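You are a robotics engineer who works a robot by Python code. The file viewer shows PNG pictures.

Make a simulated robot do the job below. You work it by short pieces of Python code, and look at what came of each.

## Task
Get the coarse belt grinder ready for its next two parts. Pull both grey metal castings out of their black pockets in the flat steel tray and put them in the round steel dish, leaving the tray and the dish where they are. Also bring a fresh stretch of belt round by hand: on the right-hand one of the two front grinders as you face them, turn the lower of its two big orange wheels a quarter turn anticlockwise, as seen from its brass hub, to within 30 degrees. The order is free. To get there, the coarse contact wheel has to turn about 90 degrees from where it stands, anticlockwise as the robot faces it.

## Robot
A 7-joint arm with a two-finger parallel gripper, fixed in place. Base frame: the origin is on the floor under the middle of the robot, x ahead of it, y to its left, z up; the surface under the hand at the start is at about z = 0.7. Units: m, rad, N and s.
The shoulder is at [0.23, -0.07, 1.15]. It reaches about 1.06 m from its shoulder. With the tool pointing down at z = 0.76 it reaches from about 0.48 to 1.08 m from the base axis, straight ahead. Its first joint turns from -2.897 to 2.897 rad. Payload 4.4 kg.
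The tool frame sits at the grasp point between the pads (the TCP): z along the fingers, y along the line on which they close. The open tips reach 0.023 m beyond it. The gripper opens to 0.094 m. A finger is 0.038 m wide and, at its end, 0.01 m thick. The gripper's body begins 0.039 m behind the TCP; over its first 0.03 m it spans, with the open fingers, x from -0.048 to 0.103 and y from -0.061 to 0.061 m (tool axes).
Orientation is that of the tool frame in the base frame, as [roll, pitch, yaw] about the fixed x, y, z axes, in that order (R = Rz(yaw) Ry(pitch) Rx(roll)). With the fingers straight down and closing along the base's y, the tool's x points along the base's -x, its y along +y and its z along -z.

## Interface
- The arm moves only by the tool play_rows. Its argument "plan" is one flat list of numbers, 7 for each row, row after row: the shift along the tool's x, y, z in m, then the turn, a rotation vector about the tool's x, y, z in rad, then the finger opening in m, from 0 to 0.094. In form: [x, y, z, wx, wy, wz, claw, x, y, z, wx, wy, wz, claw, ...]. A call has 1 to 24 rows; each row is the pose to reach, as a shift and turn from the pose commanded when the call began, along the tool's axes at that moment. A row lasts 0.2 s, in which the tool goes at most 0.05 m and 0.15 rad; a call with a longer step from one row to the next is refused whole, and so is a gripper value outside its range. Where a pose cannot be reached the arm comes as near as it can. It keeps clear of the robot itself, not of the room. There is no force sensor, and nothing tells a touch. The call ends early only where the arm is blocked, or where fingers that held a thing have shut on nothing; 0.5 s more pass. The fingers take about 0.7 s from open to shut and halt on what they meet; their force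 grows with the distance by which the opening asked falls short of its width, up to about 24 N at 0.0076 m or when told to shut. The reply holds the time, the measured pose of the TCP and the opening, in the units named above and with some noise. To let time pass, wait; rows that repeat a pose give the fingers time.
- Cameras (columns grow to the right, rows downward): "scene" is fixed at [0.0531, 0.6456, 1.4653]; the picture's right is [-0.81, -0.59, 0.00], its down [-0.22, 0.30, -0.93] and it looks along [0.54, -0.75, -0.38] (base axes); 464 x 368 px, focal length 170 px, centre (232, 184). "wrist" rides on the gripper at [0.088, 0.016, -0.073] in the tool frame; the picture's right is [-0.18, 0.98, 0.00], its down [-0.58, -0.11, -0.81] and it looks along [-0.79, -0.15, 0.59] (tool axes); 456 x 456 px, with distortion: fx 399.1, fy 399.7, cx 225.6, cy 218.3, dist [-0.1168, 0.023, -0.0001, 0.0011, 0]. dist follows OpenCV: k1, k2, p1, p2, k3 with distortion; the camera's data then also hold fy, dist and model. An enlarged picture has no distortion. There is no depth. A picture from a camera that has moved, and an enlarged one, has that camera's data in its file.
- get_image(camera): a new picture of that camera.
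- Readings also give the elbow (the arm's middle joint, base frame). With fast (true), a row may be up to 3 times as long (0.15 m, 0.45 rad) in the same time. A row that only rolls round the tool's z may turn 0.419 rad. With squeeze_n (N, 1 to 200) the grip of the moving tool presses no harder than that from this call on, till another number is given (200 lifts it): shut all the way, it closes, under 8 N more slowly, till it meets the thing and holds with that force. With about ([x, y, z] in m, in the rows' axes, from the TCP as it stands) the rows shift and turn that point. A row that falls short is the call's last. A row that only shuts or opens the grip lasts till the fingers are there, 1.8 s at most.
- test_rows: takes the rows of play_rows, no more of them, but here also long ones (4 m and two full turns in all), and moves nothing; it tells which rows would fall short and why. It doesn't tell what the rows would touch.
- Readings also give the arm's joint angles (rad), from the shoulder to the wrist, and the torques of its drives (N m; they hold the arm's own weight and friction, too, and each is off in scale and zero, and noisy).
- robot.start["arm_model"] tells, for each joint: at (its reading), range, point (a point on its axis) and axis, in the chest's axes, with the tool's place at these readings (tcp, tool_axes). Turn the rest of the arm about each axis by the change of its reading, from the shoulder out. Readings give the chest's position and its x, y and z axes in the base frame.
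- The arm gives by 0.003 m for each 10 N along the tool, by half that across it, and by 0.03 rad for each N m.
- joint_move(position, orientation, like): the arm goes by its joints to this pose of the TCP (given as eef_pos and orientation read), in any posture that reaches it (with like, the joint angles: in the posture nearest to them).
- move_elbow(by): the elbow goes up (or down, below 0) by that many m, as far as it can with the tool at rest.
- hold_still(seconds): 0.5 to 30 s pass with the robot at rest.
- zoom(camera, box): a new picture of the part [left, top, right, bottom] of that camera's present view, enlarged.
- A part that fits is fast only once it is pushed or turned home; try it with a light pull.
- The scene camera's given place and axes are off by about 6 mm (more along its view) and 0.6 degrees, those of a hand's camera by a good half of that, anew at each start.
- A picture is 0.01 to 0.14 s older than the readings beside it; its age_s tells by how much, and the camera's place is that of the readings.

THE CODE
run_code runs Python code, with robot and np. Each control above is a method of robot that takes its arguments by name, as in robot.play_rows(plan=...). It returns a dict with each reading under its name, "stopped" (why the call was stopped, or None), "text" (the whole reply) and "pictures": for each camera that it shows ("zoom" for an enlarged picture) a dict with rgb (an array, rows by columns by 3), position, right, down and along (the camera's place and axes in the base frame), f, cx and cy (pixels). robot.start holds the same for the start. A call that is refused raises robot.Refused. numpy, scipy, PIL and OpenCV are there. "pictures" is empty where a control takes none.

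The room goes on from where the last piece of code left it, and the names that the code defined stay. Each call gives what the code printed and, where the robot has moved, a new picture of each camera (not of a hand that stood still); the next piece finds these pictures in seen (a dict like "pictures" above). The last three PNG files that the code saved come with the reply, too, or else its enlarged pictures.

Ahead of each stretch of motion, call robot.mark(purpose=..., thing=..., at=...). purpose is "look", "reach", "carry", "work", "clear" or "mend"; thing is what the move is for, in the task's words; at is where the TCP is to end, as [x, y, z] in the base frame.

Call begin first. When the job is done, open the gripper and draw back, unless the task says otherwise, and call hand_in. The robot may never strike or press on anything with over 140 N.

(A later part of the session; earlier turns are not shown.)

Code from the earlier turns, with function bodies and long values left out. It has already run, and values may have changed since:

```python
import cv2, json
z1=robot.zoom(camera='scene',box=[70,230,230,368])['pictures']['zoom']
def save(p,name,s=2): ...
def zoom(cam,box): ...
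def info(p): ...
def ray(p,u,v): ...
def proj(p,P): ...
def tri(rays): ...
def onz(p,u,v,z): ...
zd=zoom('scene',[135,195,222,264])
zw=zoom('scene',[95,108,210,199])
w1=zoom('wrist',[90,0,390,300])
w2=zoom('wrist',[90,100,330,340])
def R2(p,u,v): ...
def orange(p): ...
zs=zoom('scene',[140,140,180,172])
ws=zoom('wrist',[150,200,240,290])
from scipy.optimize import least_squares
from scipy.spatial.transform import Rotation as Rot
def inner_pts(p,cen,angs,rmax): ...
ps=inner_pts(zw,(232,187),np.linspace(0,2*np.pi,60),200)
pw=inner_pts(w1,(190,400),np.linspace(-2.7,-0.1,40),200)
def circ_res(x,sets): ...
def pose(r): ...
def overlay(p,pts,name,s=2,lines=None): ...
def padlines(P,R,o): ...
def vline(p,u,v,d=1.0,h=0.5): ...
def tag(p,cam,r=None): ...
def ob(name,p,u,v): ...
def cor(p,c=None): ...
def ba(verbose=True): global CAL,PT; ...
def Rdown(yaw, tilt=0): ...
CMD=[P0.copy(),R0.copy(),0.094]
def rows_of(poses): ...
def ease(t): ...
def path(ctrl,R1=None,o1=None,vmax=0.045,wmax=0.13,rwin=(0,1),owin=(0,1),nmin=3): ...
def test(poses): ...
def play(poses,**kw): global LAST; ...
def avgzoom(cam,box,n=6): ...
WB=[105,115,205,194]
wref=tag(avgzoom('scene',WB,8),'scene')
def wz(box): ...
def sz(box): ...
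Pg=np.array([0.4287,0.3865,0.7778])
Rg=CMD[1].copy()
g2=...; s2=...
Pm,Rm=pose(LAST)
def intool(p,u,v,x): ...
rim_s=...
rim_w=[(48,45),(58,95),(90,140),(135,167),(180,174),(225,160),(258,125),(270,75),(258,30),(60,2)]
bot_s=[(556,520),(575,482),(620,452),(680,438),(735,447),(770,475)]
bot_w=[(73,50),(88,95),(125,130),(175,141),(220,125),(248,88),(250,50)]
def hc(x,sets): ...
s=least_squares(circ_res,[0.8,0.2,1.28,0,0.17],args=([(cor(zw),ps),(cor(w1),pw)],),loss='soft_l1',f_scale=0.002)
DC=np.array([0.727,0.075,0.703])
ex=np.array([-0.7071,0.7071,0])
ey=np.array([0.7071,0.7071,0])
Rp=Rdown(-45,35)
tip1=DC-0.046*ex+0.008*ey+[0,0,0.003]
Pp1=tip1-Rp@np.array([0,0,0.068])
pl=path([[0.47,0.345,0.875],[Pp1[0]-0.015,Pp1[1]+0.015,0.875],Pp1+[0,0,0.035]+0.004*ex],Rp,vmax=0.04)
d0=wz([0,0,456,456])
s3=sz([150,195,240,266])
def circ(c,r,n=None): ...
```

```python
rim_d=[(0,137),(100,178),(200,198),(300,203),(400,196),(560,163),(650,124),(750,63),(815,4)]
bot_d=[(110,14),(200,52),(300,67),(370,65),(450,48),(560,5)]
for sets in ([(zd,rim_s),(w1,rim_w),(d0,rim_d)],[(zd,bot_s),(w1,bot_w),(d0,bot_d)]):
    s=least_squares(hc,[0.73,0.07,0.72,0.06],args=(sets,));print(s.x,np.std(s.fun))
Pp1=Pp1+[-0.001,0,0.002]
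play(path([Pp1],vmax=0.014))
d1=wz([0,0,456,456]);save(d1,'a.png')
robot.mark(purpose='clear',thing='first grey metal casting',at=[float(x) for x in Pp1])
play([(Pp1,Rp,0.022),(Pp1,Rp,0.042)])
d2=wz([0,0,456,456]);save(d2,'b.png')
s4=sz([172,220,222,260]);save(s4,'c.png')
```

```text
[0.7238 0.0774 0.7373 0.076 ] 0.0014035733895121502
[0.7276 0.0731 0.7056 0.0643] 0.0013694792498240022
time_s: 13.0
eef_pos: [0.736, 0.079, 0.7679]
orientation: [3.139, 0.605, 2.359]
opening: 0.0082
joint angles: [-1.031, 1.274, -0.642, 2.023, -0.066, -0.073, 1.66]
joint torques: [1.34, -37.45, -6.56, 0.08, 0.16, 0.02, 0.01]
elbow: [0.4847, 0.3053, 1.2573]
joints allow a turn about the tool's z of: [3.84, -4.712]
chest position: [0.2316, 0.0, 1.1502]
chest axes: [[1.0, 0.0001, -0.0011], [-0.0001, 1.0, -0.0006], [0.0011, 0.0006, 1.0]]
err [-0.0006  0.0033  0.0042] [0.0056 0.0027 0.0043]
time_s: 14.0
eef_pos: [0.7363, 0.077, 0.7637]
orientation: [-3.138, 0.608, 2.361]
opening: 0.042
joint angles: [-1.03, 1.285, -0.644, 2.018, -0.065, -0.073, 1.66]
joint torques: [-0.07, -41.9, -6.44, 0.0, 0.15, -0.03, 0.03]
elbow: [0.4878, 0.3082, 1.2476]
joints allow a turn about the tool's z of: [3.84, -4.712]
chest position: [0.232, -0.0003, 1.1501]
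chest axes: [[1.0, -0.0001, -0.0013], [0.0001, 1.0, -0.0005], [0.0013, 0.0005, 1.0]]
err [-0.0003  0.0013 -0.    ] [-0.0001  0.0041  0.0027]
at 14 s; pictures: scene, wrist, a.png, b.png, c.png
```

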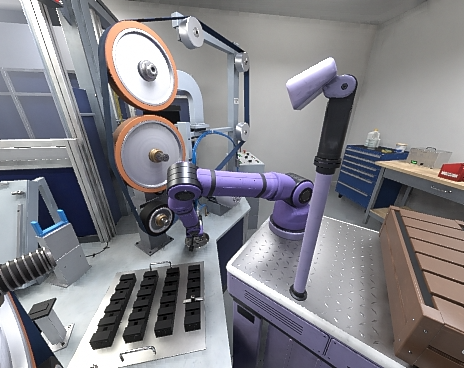

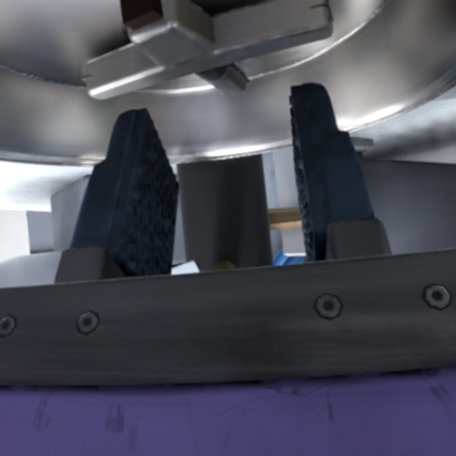

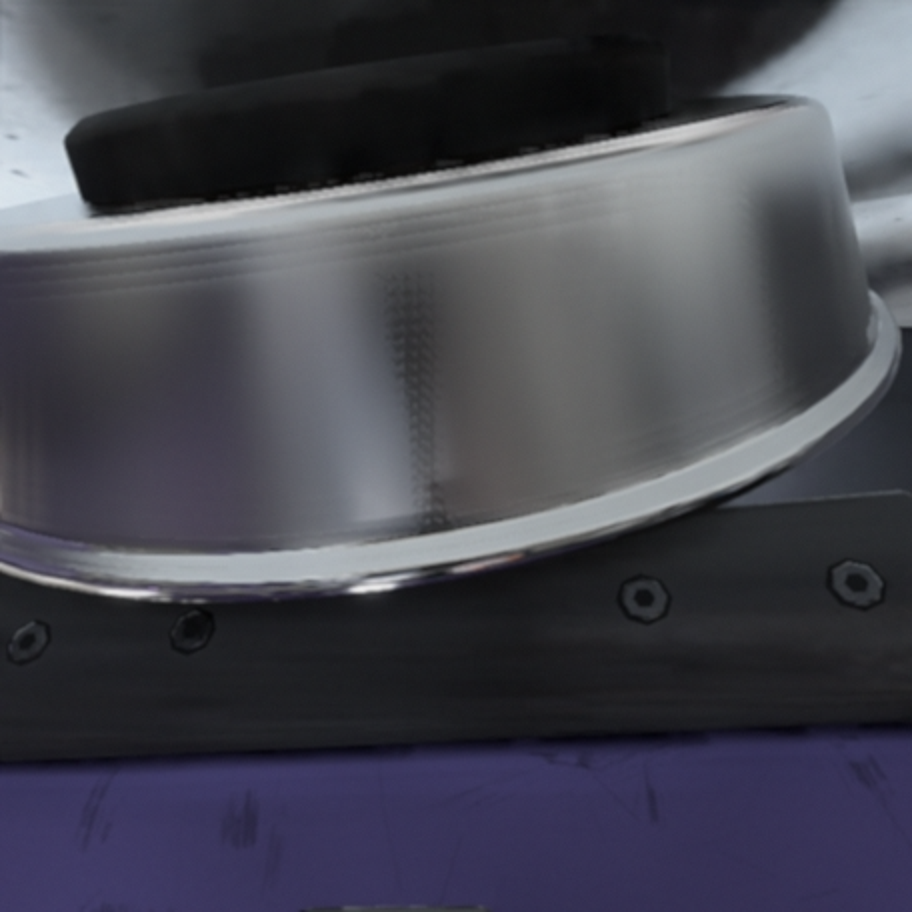

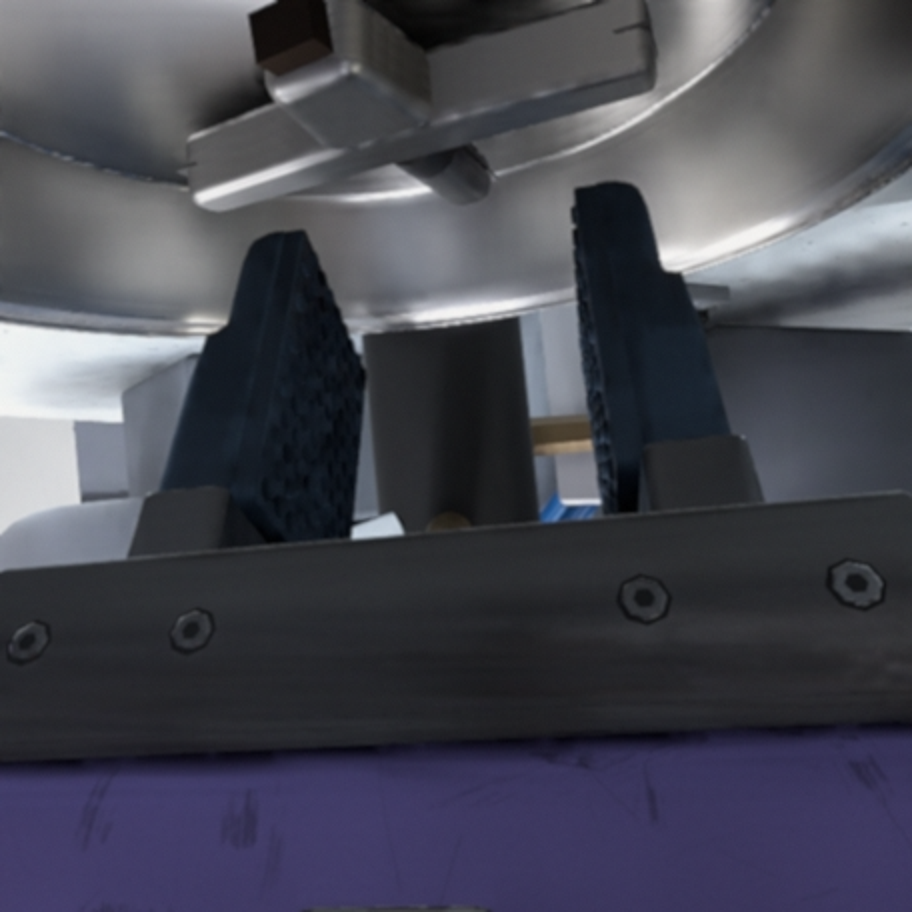

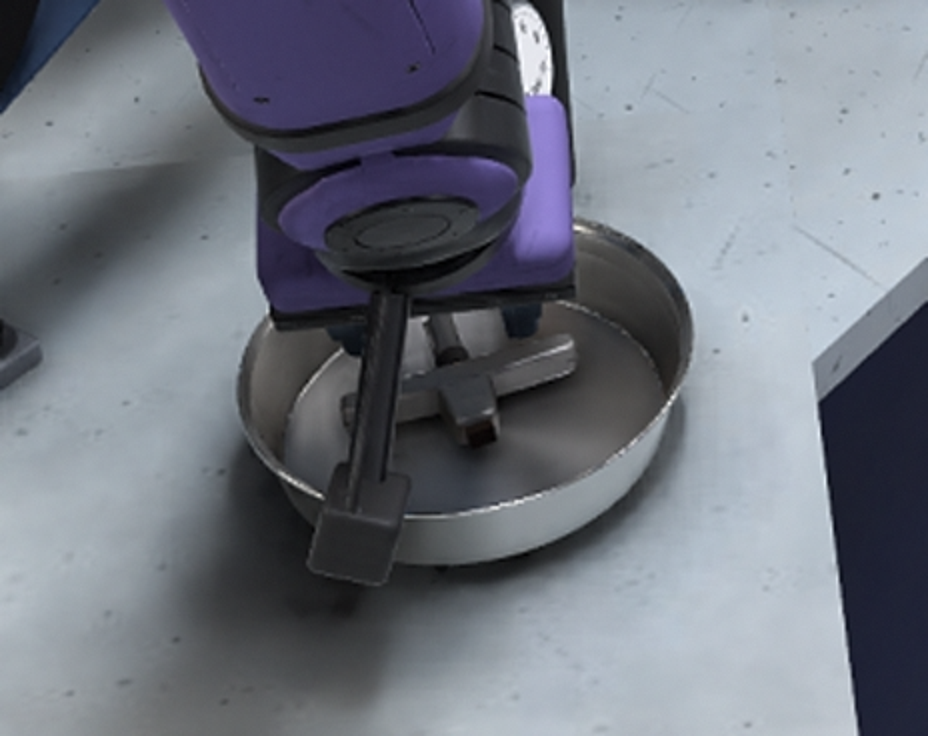

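```python
rim_n=[(238,395),(247,350),(268,320),(600,224),(660,258),(690,310),(688,368),(650,428),(580,482),(500,510),(430,517),(300,485),(255,445)]
rim_e=[(0,311),(100,326),(200,333),(400,327),(500,314),(560,303),(720,262),(820,215),(905,165)]
bot_n=[(285,440),(300,395),(330,365),(600,308),(645,345),(665,390)]
bot_e=[(0,131),(80,160),(170,183),(350,196),(540,163),(700,77),(770,10)]
for sets in ([(s4,rim_n),(d2,rim_e)],[(s4,bot_n),(d2,bot_e)],[(zd,rim_s),(d0,rim_d)],[(zd,bot_s),(d0,bot_d)]):
    s=least_squares(hc,[0.73,0.07,0.72,0.06],args=(sets,));print(s.x,np.std(s.fun))
print('brown',tri([R2(cor(s4),483,435),R2(cor(d2),288,28)]))
print('bar end -y top',tri([R2(cor(s4),574,341),R2(cor(d2),196,202)]))
print('bar end +y top',tri([R2(cor(s4),340,402),R2(cor(d2),653,70)]))
Pm,Rm=pose(robot.start)
print(seen.keys())
```

```text
[0.7227 0.0782 0.7391 0.075 ] 0.0012847130493452625
[0.7244 0.0757 0.7092 0.0636] 0.0010063412938986073
[0.7223 0.078  0.738  0.0753] 0.0009889416666412033
[0.7242 0.0767 0.7087 0.0637] 0.0006497356647061908
brown (array([0.7113, 0.0849, 0.7152]), [0.00025400440176422324, 0.0002540044017644483])
bar end -y top (array([0.7129, 0.0396, 0.7225]), [0.0002959687552194636, 0.0002959687552195673])
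bar end +y top (array([0.7579, 0.1054, 0.7196]), [0.00023592026165397987, 0.0002359202616538037])
dict_keys(['scene', 'wrist'])
at 14 s; pictures: none, as the robot has not moved
```

```python
PA=np.array([0.4618,0.3532,0.7782])
pl=path([Pp1+0.02*ex+[0,0,0.08],[0.60,0.21,0.875],[PA[0],PA[1],0.875],PA+[0,0,0.03],PA],Rdown(-45.3),0.042,vmax=0.036,rwin=(0.02,0.8))
test(pl)
robot.mark(purpose='reach',thing='second grey metal casting',at=[float(x) for x in PA])
play(pl)
e1=wz([90,40,350,300]);save(e1,'a.png')
s5=sz([172,220,222,260]);save(s5,'b.png')
```

```text
17 rows; every row is in reach
time_s: 17.9
eef_pos: [0.4636, 0.3531, 0.7793]
orientation: [-3.14, 0.004, 2.353]
opening: 0.042
joint angles: [-1.079, 1.0, -0.01, 2.08, 0.098, 0.063, 1.765]
joint torques: [0.42, -43.58, -0.27, -1.45, -0.02, -0.12, -0.03]
elbow: [0.4252, 0.2941, 1.3661]
joints allow a turn about the tool's z of: [2.443, -6.109]
chest position: [0.2317, 0.0, 1.1501]
chest axes: [[1.0, 0.0001, -0.0012], [-0.0001, 1.0, -0.0007], [0.0012, 0.0007, 1.0]]
err [ 0.0018 -0.0001  0.0011] [-0.004  -0.0017  0.002 ]
at 18 s; pictures: scene, wrist, a.png, b.png
```

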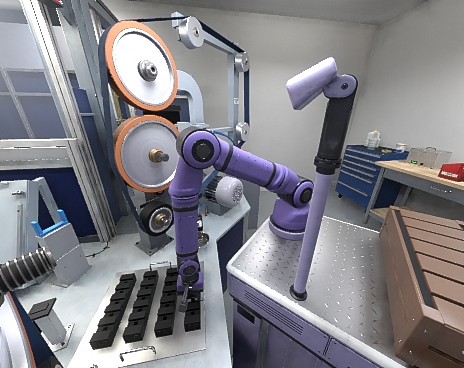

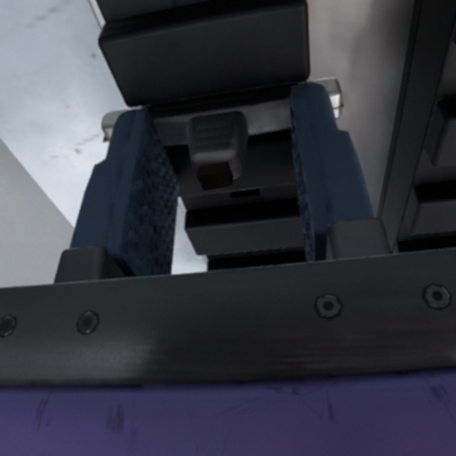

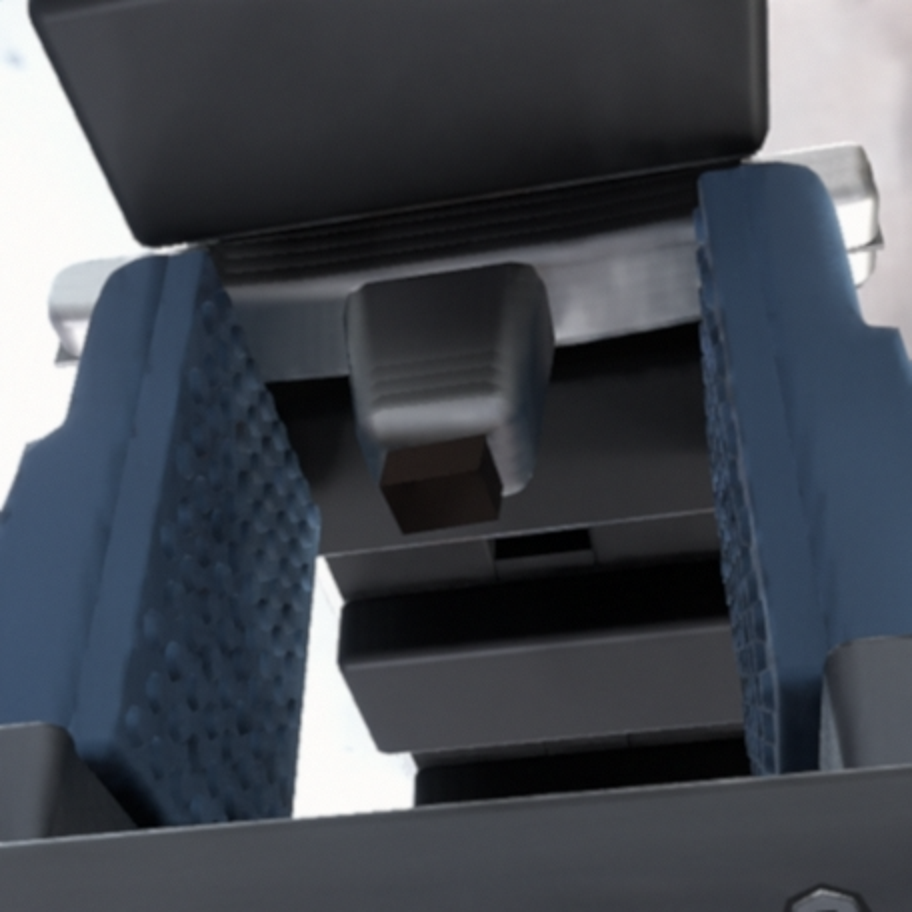

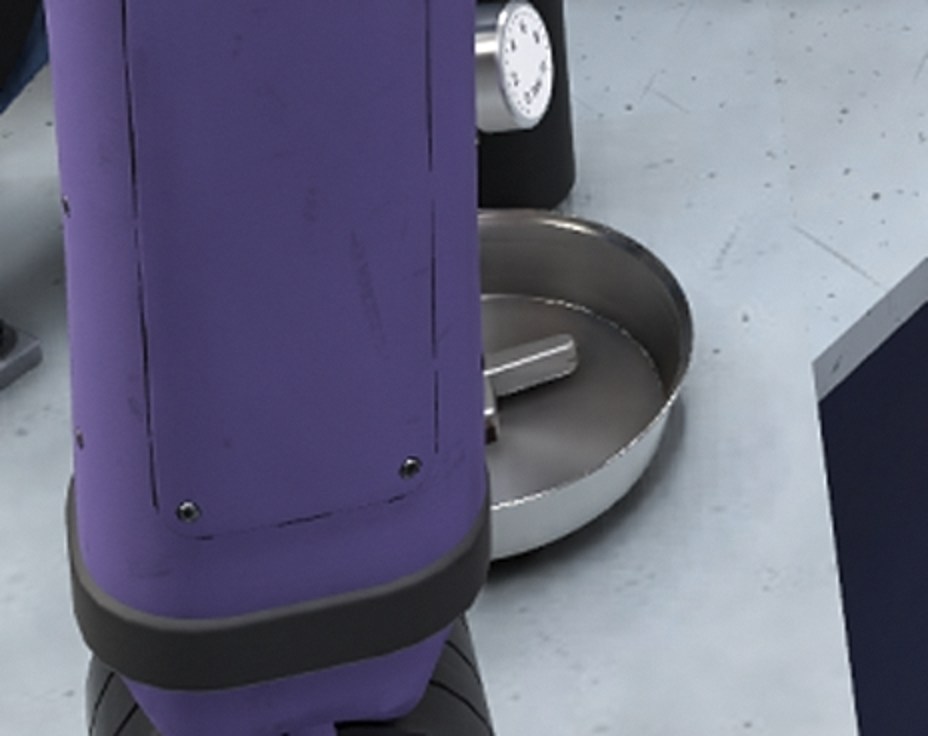

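```python
Rg=CMD[1].copy()
play([(PA,Rg,0.0)])
assert 0.010<LAST['opening']<0.022
robot.mark(purpose='work',thing='pull second grey metal casting out of its pocket',at=[float(x) for x in PA+[0,0,0.06]])
play(path([PA+[0,0,0.06]],vmax=0.018))
g3=wz([90,0,350,260]);save(g3,'a.png')
assert 0.014<LAST['opening']<0.022
DC=np.array([0.7235,0.077,0.709])
Rp2=Rdown(-45,28)
tip2=DC-0.002*ex-0.017*ey+[0,0,0.0045]
Pp2=tip2-Rp2@np.array([0,0,0.068]);print(Pp2)
pl=path([[0.49,0.32,0.87],[Pp2[0]-0.015,Pp2[1]+0.015,0.87],Pp2+[0,0,0.032]],Rp2,vmax=0.04)
test(pl)
robot.mark(purpose='carry',thing='second grey metal casting to the round steel dish',at=[float(x) for x in Pp2])
play(pl)
d3=wz([0,0,456,456]);overlay(cor(d3),[tip2],'b.png')
s6=sz([172,220,222,260]);overlay(cor(s6),[tip2],'c.png')
```

```text
time_s: 18.5
eef_pos: [0.4637, 0.3532, 0.7785]
orientation: [-3.138, 0.002, 2.353]
opening: 0.0182
joint angles: [-1.077, 0.998, -0.009, 2.08, 0.096, 0.066, 1.765]
joint torques: [0.46, -42.2, -0.36, -2.23, -0.03, -0.09, -0.04]
elbow: [0.4276, 0.2954, 1.3659]
joints allow a turn about the tool's z of: [2.443, -6.109]
chest position: [0.2317, 0.0, 1.1502]
chest axes: [[1.0, 0.0, -0.0011], [0.0, 1.0, -0.0007], [0.0011, 0.0007, 1.0]]
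err [0.0019 0.     0.0003] [-0.0039  0.0011  0.002 ]
time_s: 20.1
eef_pos: [0.4615, 0.354, 0.8394]
orientation: [-3.14, 0.002, 2.353]
opening: 0.0177
joint angles: [-1.093, 0.866, -0.024, 2.135, 0.112, 0.145, 1.756]
joint torques: [-0.08, -40.92, -0.53, -2.95, 0.02, 0.05, 0.01]
elbow: [0.4086, 0.269, 1.4186]
joints allow a turn about the tool's z of: [2.269, -6.109]
chest position: [0.2317, 0.0, 1.1501]
chest axes: [[1.0, 0.0, -0.0011], [0.0, 1.0, -0.0007], [0.0011, 0.0007, 1.0]]
err [-0.0003  0.0008  0.0012] [-0.0025 -0.0003  0.002 ]
[0.6903 0.0861 0.7735]
12 rows; every row is in reach
time_s: 23.1
eef_pos: [0.6903, 0.0864, 0.8084]
orientation: [3.139, 0.49, 2.353]
opening: 0.0177
joint angles: [-1.0, 1.103, -0.567, 2.157, -0.115, -0.08, 1.632]
joint torques: [0.1, -41.67, -5.24, -0.42, 0.03, 0.04, -0.01]
elbow: [0.4813, 0.2812, 1.3296]
joints allow a turn about the tool's z of: [2.967, -6.283]
chest position: [0.2319, -0.0003, 1.1501]
chest axes: [[1.0, -0.0001, -0.0013], [0.0001, 1.0, -0.0005], [0.0013, 0.0005, 1.0]]
err [-0.      0.0003  0.0029] [ 0.0007 -0.0025 -0.002 ]
at 23 s; pictures: scene, wrist, a.png, b.png, c.png
```

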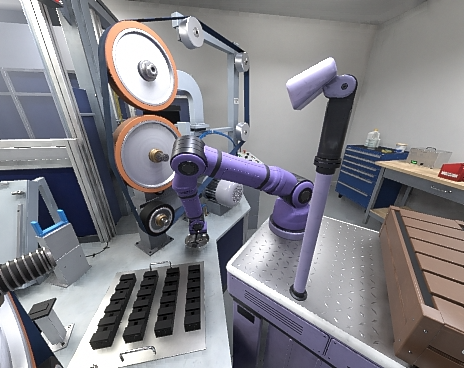

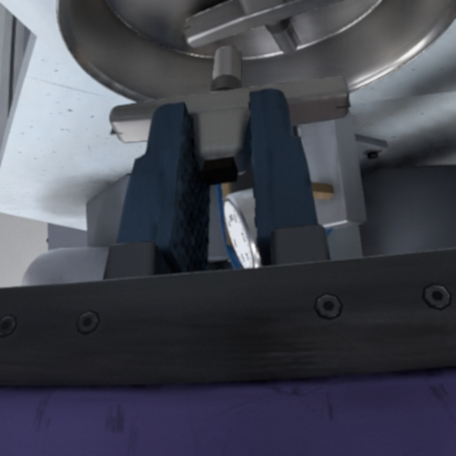

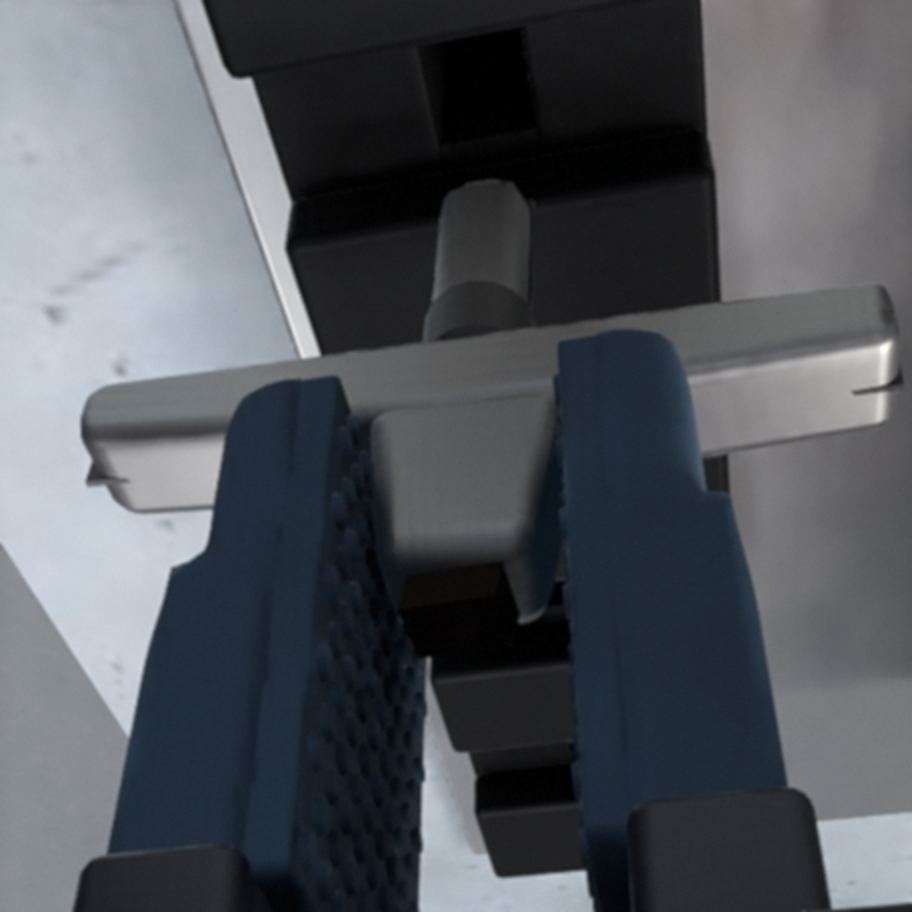

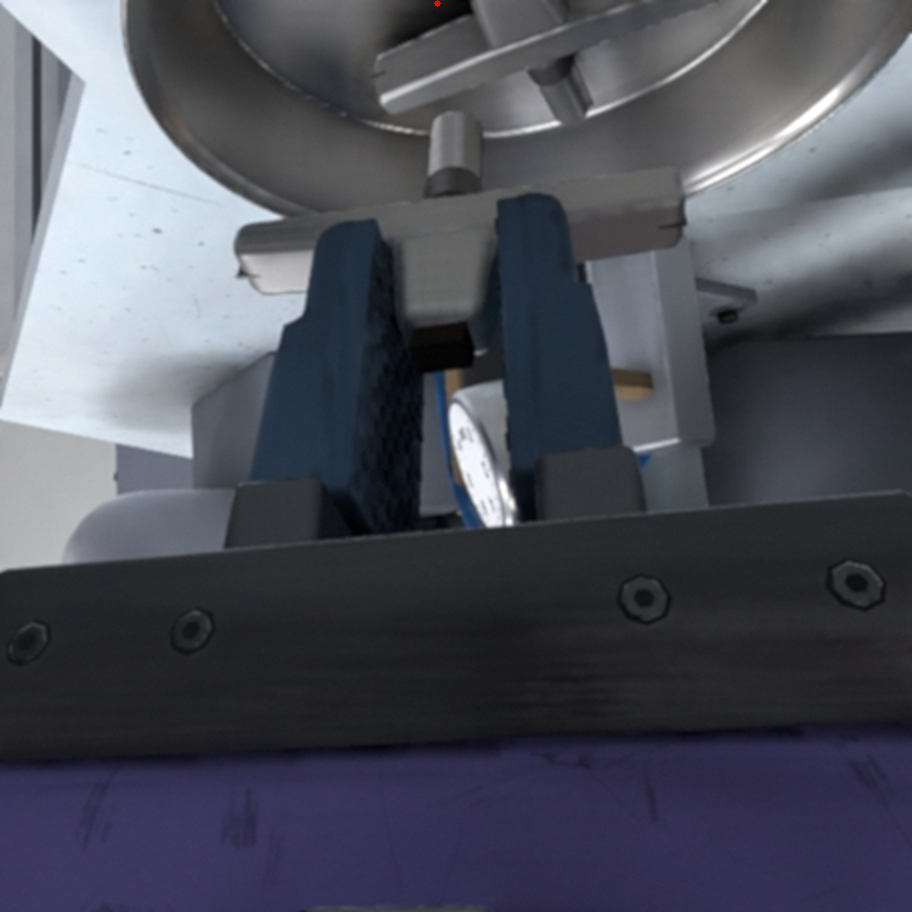

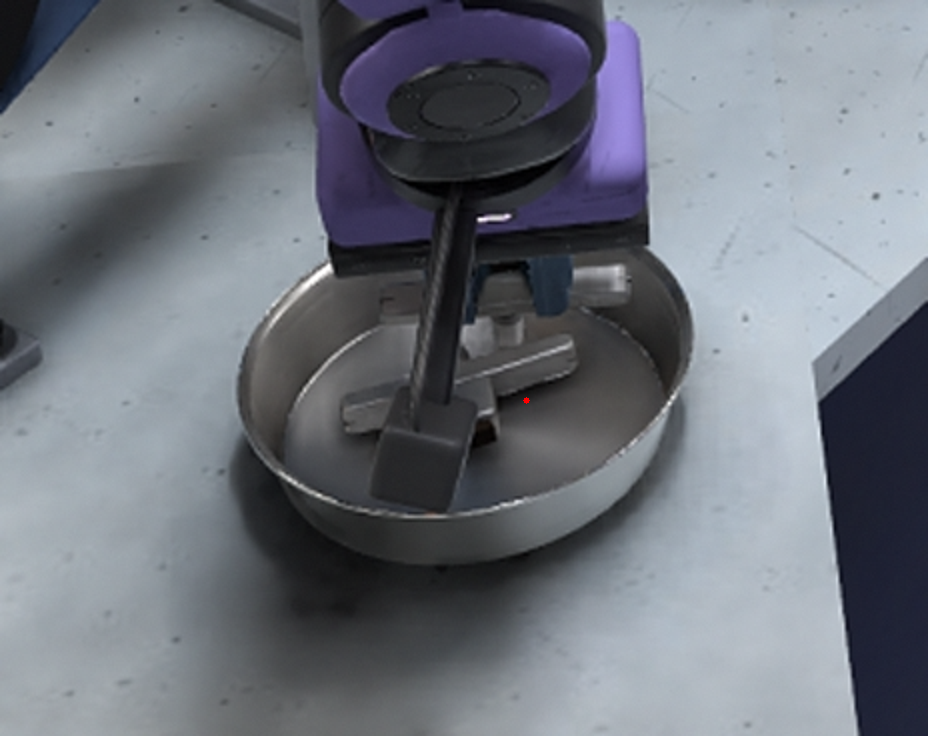

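```python
Pp2=Pp2-0.003*ey+[0,0,0.0005]
play(path([Pp2],vmax=0.014))
d4=wz([0,0,456,456]);save(d4,'a.png')
robot.mark(purpose='clear',thing='second grey metal casting',at=[float(x) for x in Pp2])
play([(Pp2,Rp2,0.022),(Pp2,Rp2,0.042)])
d5=wz([0,0,456,456]);save(d5,'b.png')
s7=sz([172,220,222,260]);save(s7,'c.png')
```

```text
time_s: 23.8
eef_pos: [0.6884, 0.0872, 0.7928]
orientation: [3.139, 0.491, 2.353]
opening: 0.0
joint angles: [-1.0, 1.134, -0.56, 2.149, -0.101, -0.098, 1.635]
joint torques: [-0.12, -40.98, -5.14, -0.21, 0.12, -0.08, 0.03]
elbow: [0.4835, 0.2846, 1.3143]
joints allow a turn about the tool's z of: [3.84, -5.76]
chest position: [0.232, -0.0002, 1.1501]
chest axes: [[1.0, 0.0, -0.0014], [0.0, 1.0, -0.0005], [0.0014, 0.0005, 1.0]]
stopped in row 3: the held thing left the tool; the commanded pose is now the measured one
err [0. 0. 0.] [0. 0. 0.]
time_s: 24.5
eef_pos: [0.6872, 0.0864, 0.7742]
orientation: [3.141, 0.492, 2.355]
opening: 0.0417
joint angles: [-0.991, 1.176, -0.548, 2.129, -0.087, -0.117, 1.639]
joint torques: [0.53, -41.71, -5.36, 0.28, 0.01, -0.08, -0.05]
elbow: [0.4873, 0.2893, 1.296]
joints allow a turn about the tool's z of: [3.84, -5.236]
chest position: [0.2319, -0.0002, 1.1501]
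chest axes: [[1.0, 0.0, -0.0013], [0.0, 1.0, -0.0005], [0.0013, 0.0005, 1.0]]
err [-0.001   0.0024  0.0002] [-0.002  -0.0027 -0.0009]
at 25 s; pictures: scene, wrist, a.png, b.png, c.png
```

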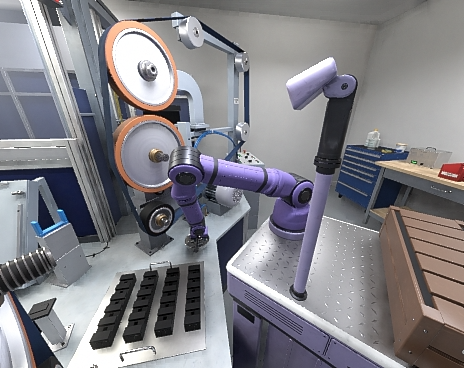

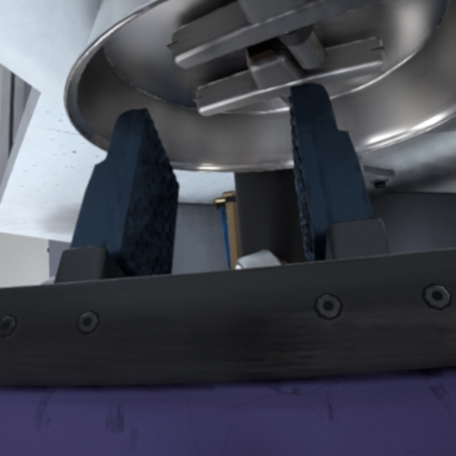

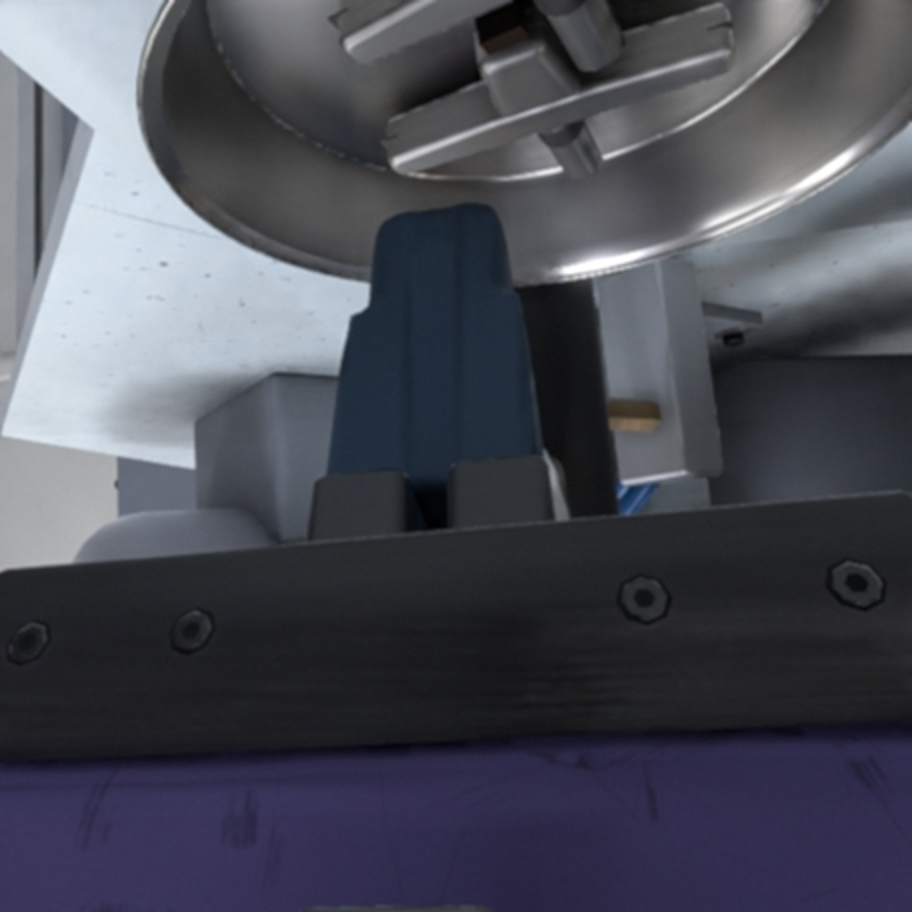

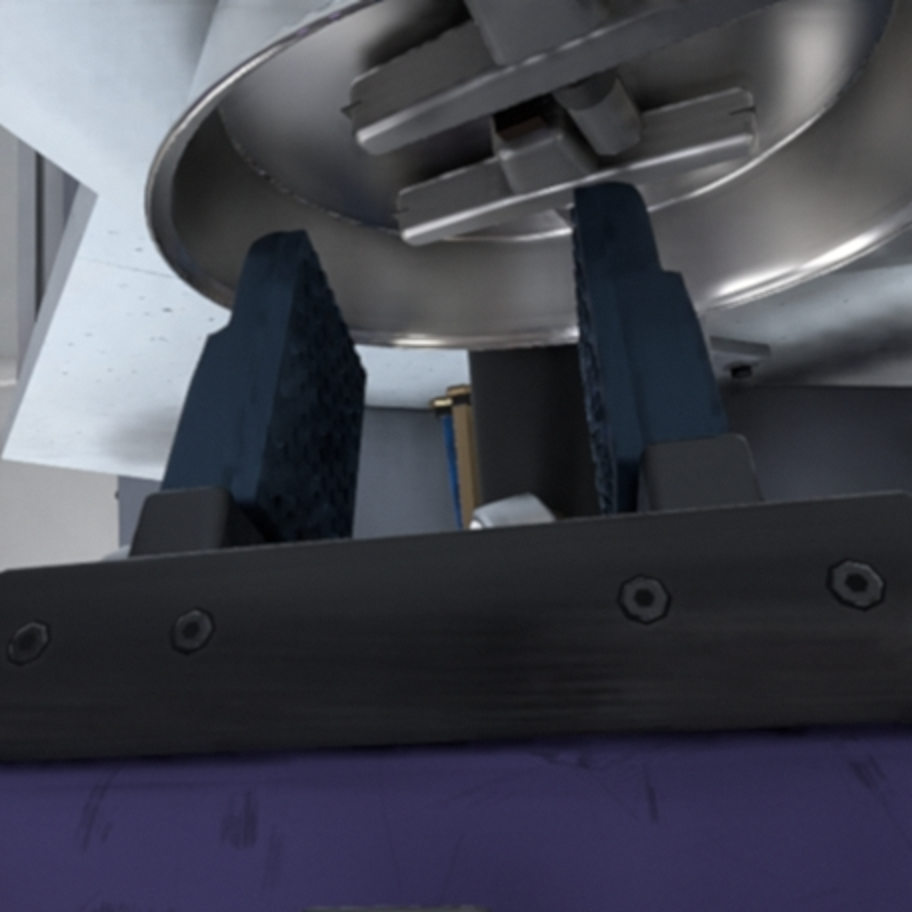

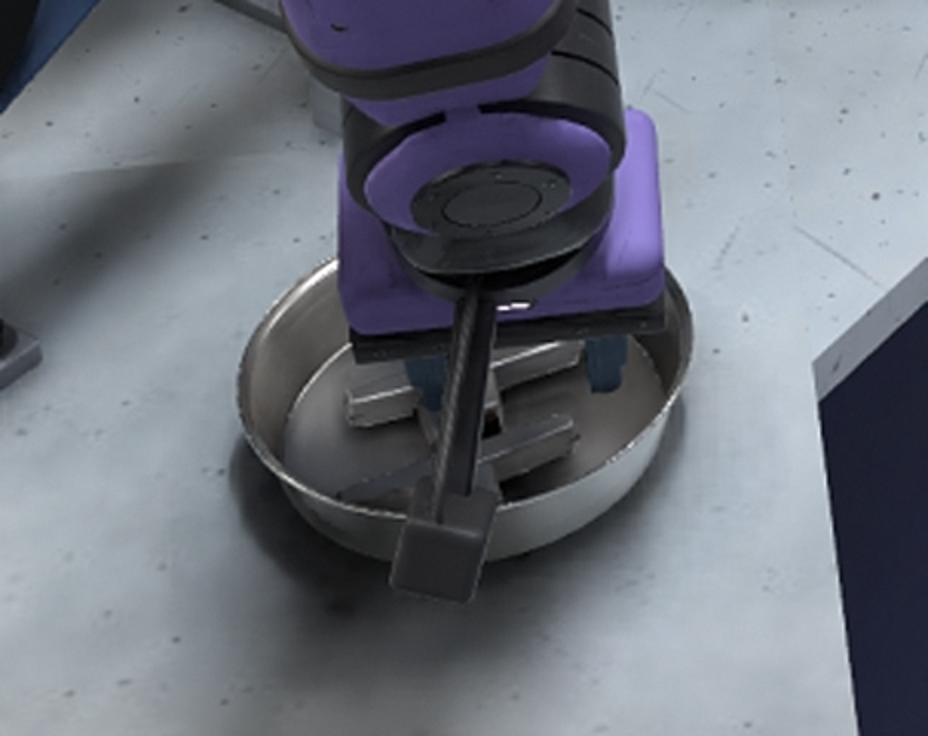

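```python
S=PT['shaft'].copy()
def fit_ax(sets,x0,yaw):
    n=np.array([np.cos(yaw),np.sin(yaw),0])
    s=least_squares(lambda x:circ_res(np.r_[S+n*x[0],yaw,x[1]],[(cor(p),np.array(q)/2) for p,q in sets]),x0);return s.x,round(float(np.std(s.fun)),4)
for yaw in(0.0,0.02,0.04):
    print(yaw)
    print(' end flat',fit_ax([(ws,[(160,310),(200,225),(300,197),(362,260),(320,340),(230,370)])],[0,0.01],yaw))
    print(' thread1',fit_ax([(ws,[(128,320),(175,220),(300,175),(400,225),(415,280),(350,385),(240,422),(160,395)])],[0,0.01],yaw))
    print(' hub face',fit_ax([(ws,[(196,550),(235,630),(350,670),(480,630),(555,540),(560,440),(510,365)])],[0.05,0.02],yaw),fit_ax([(zs,[(329,370),(350,290),(430,248),(500,270),(350,455),(430,505)])],[0.05,0.02],yaw))
    print(' hub body front',fit_ax([(ws,[(180,570),(250,680),(380,715),(520,668),(605,550),(600,430),(530,355)])],[0.05,0.02],yaw),fit_ax([(zs,[(295,370),(320,275),(410,226),(330,470)])],[0.05,0.02],yaw))
    print(' hub body back',fit_ax([(ws,[(545,720),(610,640),(637,550),(625,480)])],[0.07,0.02],yaw),fit_ax([(zs,[(250,360),(280,262),(370,216),(430,222),(290,470),(378,514)])],[0.07,0.02],yaw))
    print(' flange back',fit_ax([(zs,[(200,350),(230,255),(330,198),(240,465)])],[0.09,0.03],yaw))
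    print(' ring inner',fit_ax([(zw,ps*2)],[0.07,0.16],yaw),fit_ax([(w1,pw*2)],[0.07,0.16],yaw))
    print(' ring outer',fit_ax([(zw,[(731,380),(690,200),(560,80),(430,64),(260,140),(166,370),(250,595),(440,681),(640,600)])],[0.07,0.18],yaw))
    print(' disc edge',fit_ax([(w2,[(480,318),(300,352),(150,450),(620,348),(740,450),(785,580)])],[0.09,0.14],yaw))
    print(' lip',fit_ax([(w2,[(480,281),(300,316),(150,405),(640,318),(760,430),(795,580)])],[0.07,0.14],yaw))
def face(p,dx,yaw=0.03,N=600,Rm=0.19):
    n=np.array([np.cos(yaw),np.sin(yaw),0]);e1=-np.cross([0,0,1],n)
    g=np.linspace(-Rm,Rm,N);U,V=np.meshgrid(g,g)
    X=S+n*dx+U.reshape(-1,1)*e1-V.reshape(-1,1)*np.array([0,0,1.])
    q=proj(cor(p),X).reshape(N,N,2).astype(np.float32)-0.5
    return cv2.remap(p['rgb'].astype(np.float32),q[...,0],q[...,1],cv2.INTER_LINEAR)
def hp(f,s1=2,s2=14,g=25):
    y=f.mean(2);return np.clip(128+g*(cv2.GaussianBlur(y,(0,0),s1)-cv2.GaussianBlur(y,(0,0),s2)),0,255)
f0=face(wref,0.09);fw=face(w2,0.09)
save(np.vstack([np.hstack([f0,fw]),np.repeat(np.hstack([hp(f0),hp(fw)])[...,None],3,2)]),'a.png',1)
```

```text
0.0
 end flat (array([0.0001, 0.0128]), 0.0001)
 thread1 (array([0.0033, 0.0183]), 0.0002)
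 hub face (array([0.0527, 0.0256]), 0.001) (array([0.0548, 0.0257]), 0.0009)
 hub body front (array([0.0578, 0.0301]), 0.0017) (array([0.0604, 0.0292]), 0.0005)
 hub body back (array([0.0698, 0.0324]), 0.0001) (array([0.0732, 0.0307]), 0.0007)
 flange back (array([0.0884, 0.0322]), 0.0006)
 ring inner (array([0.0729, 0.1579]), 0.0019) (array([0.0753, 0.1635]), 0.0024)
 ring outer (array([0.0726, 0.1769]), 0.0022)
 disc edge (array([0.089 , 0.1472]), 0.0013)
 lip (array([0.0721, 0.1521]), 0.0028)
0.02
 end flat (array([0.0001, 0.0128]), 0.0001)
 thread1 (array([0.0033, 0.0183]), 0.0002)
 hub face (array([0.0524, 0.0255]), 0.0003) (array([0.0535, 0.0257]), 0.0007)
 hub body front (array([0.0577, 0.0299]), 0.001) (array([0.0588, 0.0294]), 0.0006)
 hub body back (array([0.0709, 0.031 ]), 0.0002) (array([0.0716, 0.0306]), 0.0004)
 flange back (array([0.086 , 0.0323]), 0.0003)
 ring inner (array([0.07  , 0.1583]), 0.001) (array([0.0711, 0.1602]), 0.001)
 ring outer (array([0.0695, 0.1772]), 0.0018)
 disc edge (array([0.0847, 0.1443]), 0.0005)
 lip (array([0.0688, 0.1497]), 0.0015)
0.04
 end flat (array([0.    , 0.0129]), 0.0001)
 thread1 (array([0.0032, 0.0184]), 0.0003)
 hub face (array([0.0519, 0.0255]), 0.0006) (array([0.0522, 0.0258]), 0.0005)
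 hub body front (array([0.0573, 0.0298]), 0.0005) (array([0.0572, 0.0295]), 0.0007)
 hub body back (array([0.0719, 0.0296]), 0.0003) (array([0.07  , 0.0306]), 0.0004)
 flange back (array([0.0836, 0.0325]), 0.0002)
 ring inner (array([0.0673, 0.1588]), 0.0005) (array([0.0671, 0.1573]), 0.0007)
 ring outer (array([0.0665, 0.1776]), 0.0018)
 disc edge (array([0.0806, 0.1416]), 0.0017)
 lip (array([0.0656, 0.1476]), 0.0008)
at 25 s; pictures: a.png
```

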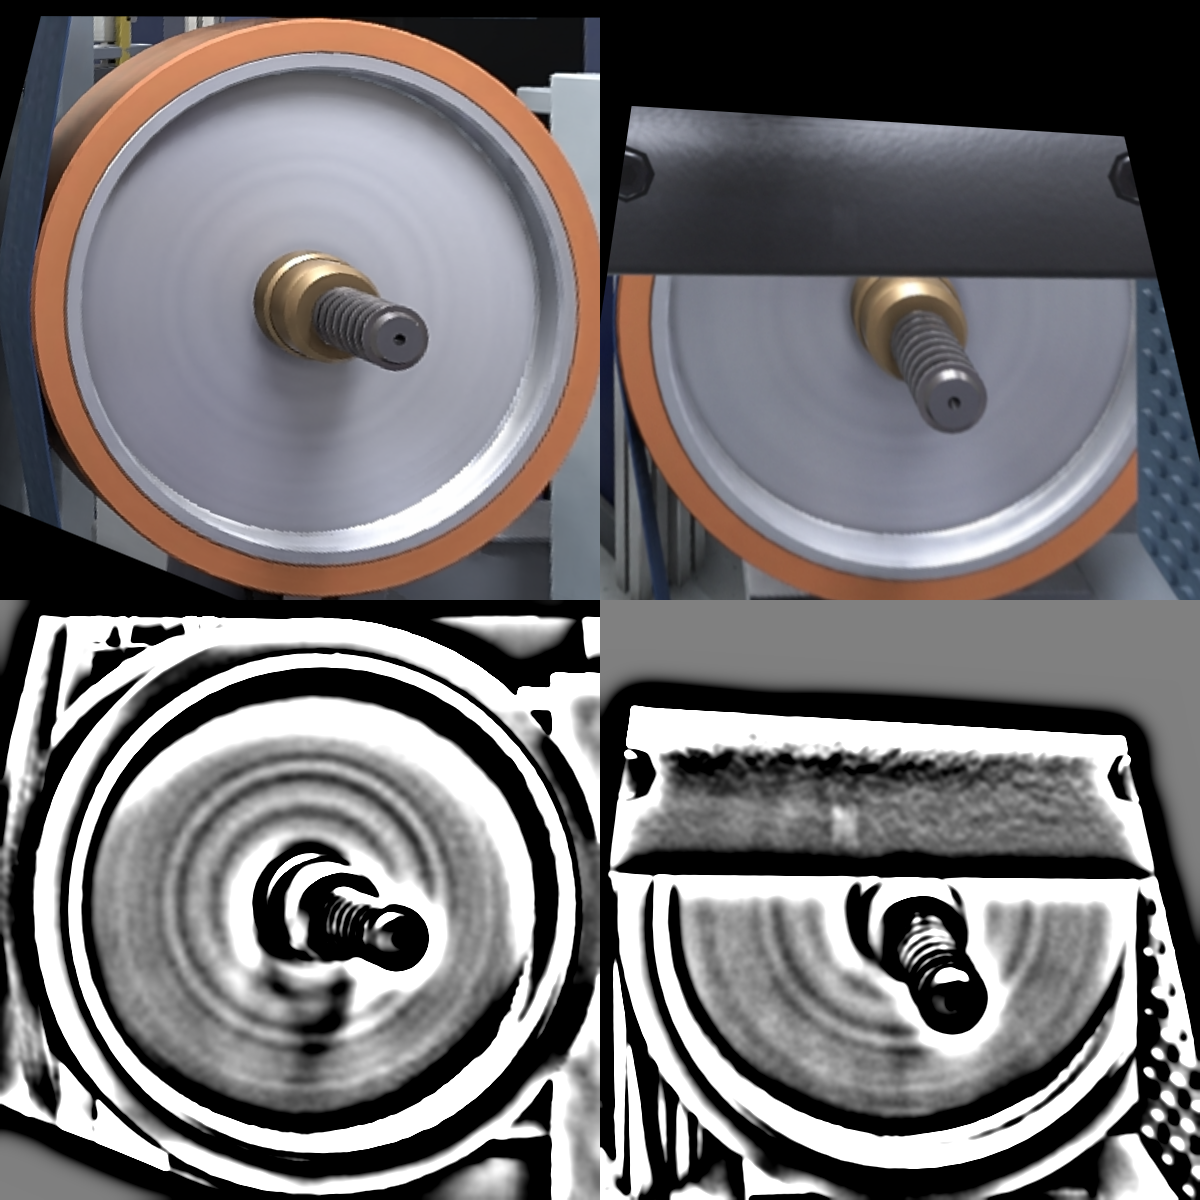

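```python
import time
YAW=0.033
def polar(p,dx,r0,r1,nr,na=1440,yaw=None,S_=None,nd=0):
    yaw=YAW if yaw is None else yaw;S_=S if S_ is None else S_
    n=np.array([np.cos(yaw),np.sin(yaw),0]);e1=-np.cross([0,0,1],n)
    A,Rr=np.meshgrid(np.arange(na)*2*np.pi/na,np.linspace(r0,r1,nr))
    Dx=dx+nd*np.linspace(0,1,nr)[:,None]+0*A
    X=S_+Dx.reshape(-1,1)*n+(Rr*np.cos(A)).reshape(-1,1)*e1+(Rr*np.sin(A)).reshape(-1,1)*np.array([0,0,1.])
    q=proj(cor(p),X).reshape(nr,na,2).astype(np.float32)-0.5
    return cv2.remap(p['rgb'].astype(np.float32),q[...,0],q[...,1],cv2.INTER_LINEAR)
from scipy.ndimage import gaussian_filter as gf
def ahp(f,s1=(1.5,2),s2=(1.5,25)):
    y=f.mean(2) if f.ndim==3 else f
    return gf(y,s1,mode='wrap')-gf(y,s2,mode='wrap')
t=time.time();wnow=tag(avgzoom('scene',WB,16),'scene');print(time.time()-t)
pa=polar(wref,0.083,0.03,0.145,230);pb=polar(wnow,0.083,0.03,0.145,230);pc=polar(w2,0.083,0.03,0.145,230)
pd=polar(wnow,0.068,0.145,0.18,70);pe=polar(w2,0.068,0.145,0.18,70)
save(np.clip(128+60*np.vstack([ahp(x) for x in(pa,pb,pc,pd,pe)]),0,255),'a.png',1)
zt=tag(avgzoom('scene',[105,110,165,158],8),'scene');save(zt,'b.png')
```

```text
3.9277138710021973
at 25 s; pictures: a.png, b.png
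```

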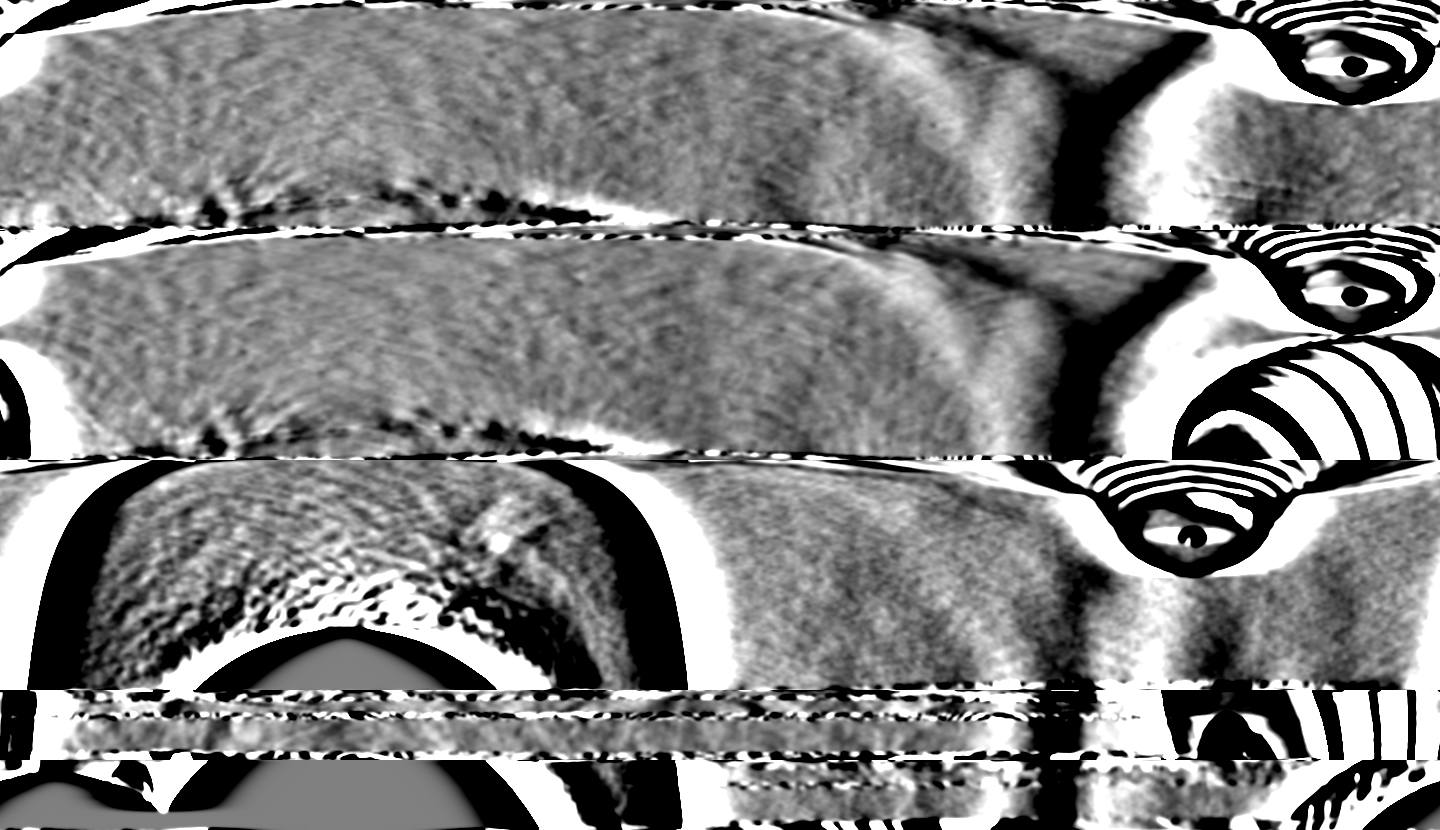

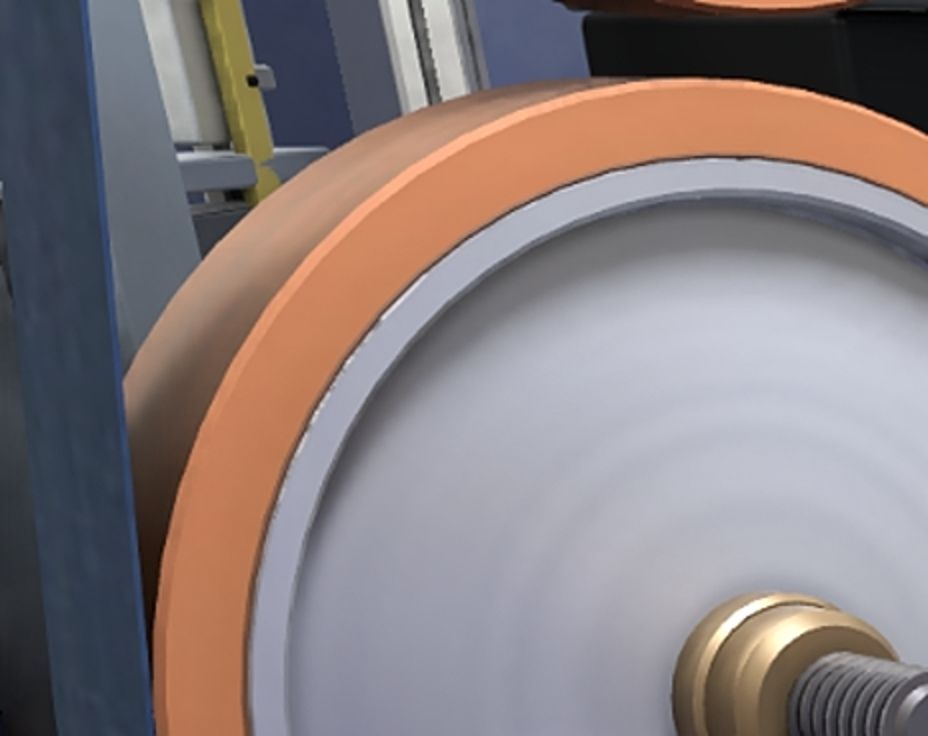

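```python
nA=np.array([np.cos(YAW),np.sin(YAW),0]);e1A=-np.cross([0,0,1],nA);e2A=np.array([0,0,1.])
def Rw(th):
    x=np.cos(np.radians(th))*e1A+np.sin(np.radians(th))*e2A;return np.c_[x,np.cross(nA,x),nA]
for th in(210,225,240,255,270):print(th,np.degrees(Rot.from_matrix(CMD[1].T@Rw(th)).magnitude()))
Ppre=S-0.055*nA
pl=path([Pp2+[-0.012,0.012,0.08],[0.65,0.15,1.05],[0.655,0.192,1.25],Ppre],Rw(235),0.075,vmax=0.04,wmax=0.12,rwin=(0.05,0.92),owin=(0.15,0.8))
test(pl)
full=pl+[(S+0.022*nA,Rw(235),0.075)]+[(S+0.022*nA,Rw(235+a),0.075) for a in(30,60,90)]
test(full)
BX=[[108,110,178,166],[108,142,178,198]]
ref1=[tag(avgzoom('scene',b,16),'scene') for b in BX]
def tread(p): return polar(p,0.074,0.178,0.178,100,nd=0.07)
def ring(p): return polar(p,0.068,0.161,0.174,30)
tr=tread(ref1[0]);save(np.vstack([tr,np.clip(128+8*(tr-gf(tr,(0,30,0))),0,255)])[:,340:760],'a.png',3)
```

```text
210 76.83528771327332
225 72.78759908523058
240 71.29048875669534
255 72.50493630126604
270 76.29942036355978
17 rows; would fall short: row 13, 14, 15, 16, 17 (row 13: the arm would meet the robot's body; short by 0.036 m and 0.087 rad; another posture of the arm reaches the last pose)
21 rows; would fall short: row 13, 14, 15, 16, 17, 18 (row 13: the arm would meet the robot's body; short by 0.036 m and 0.087 rad; another posture of the arm reaches the last pose)
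at 25 s; pictures: scene, wrist, a.png
```

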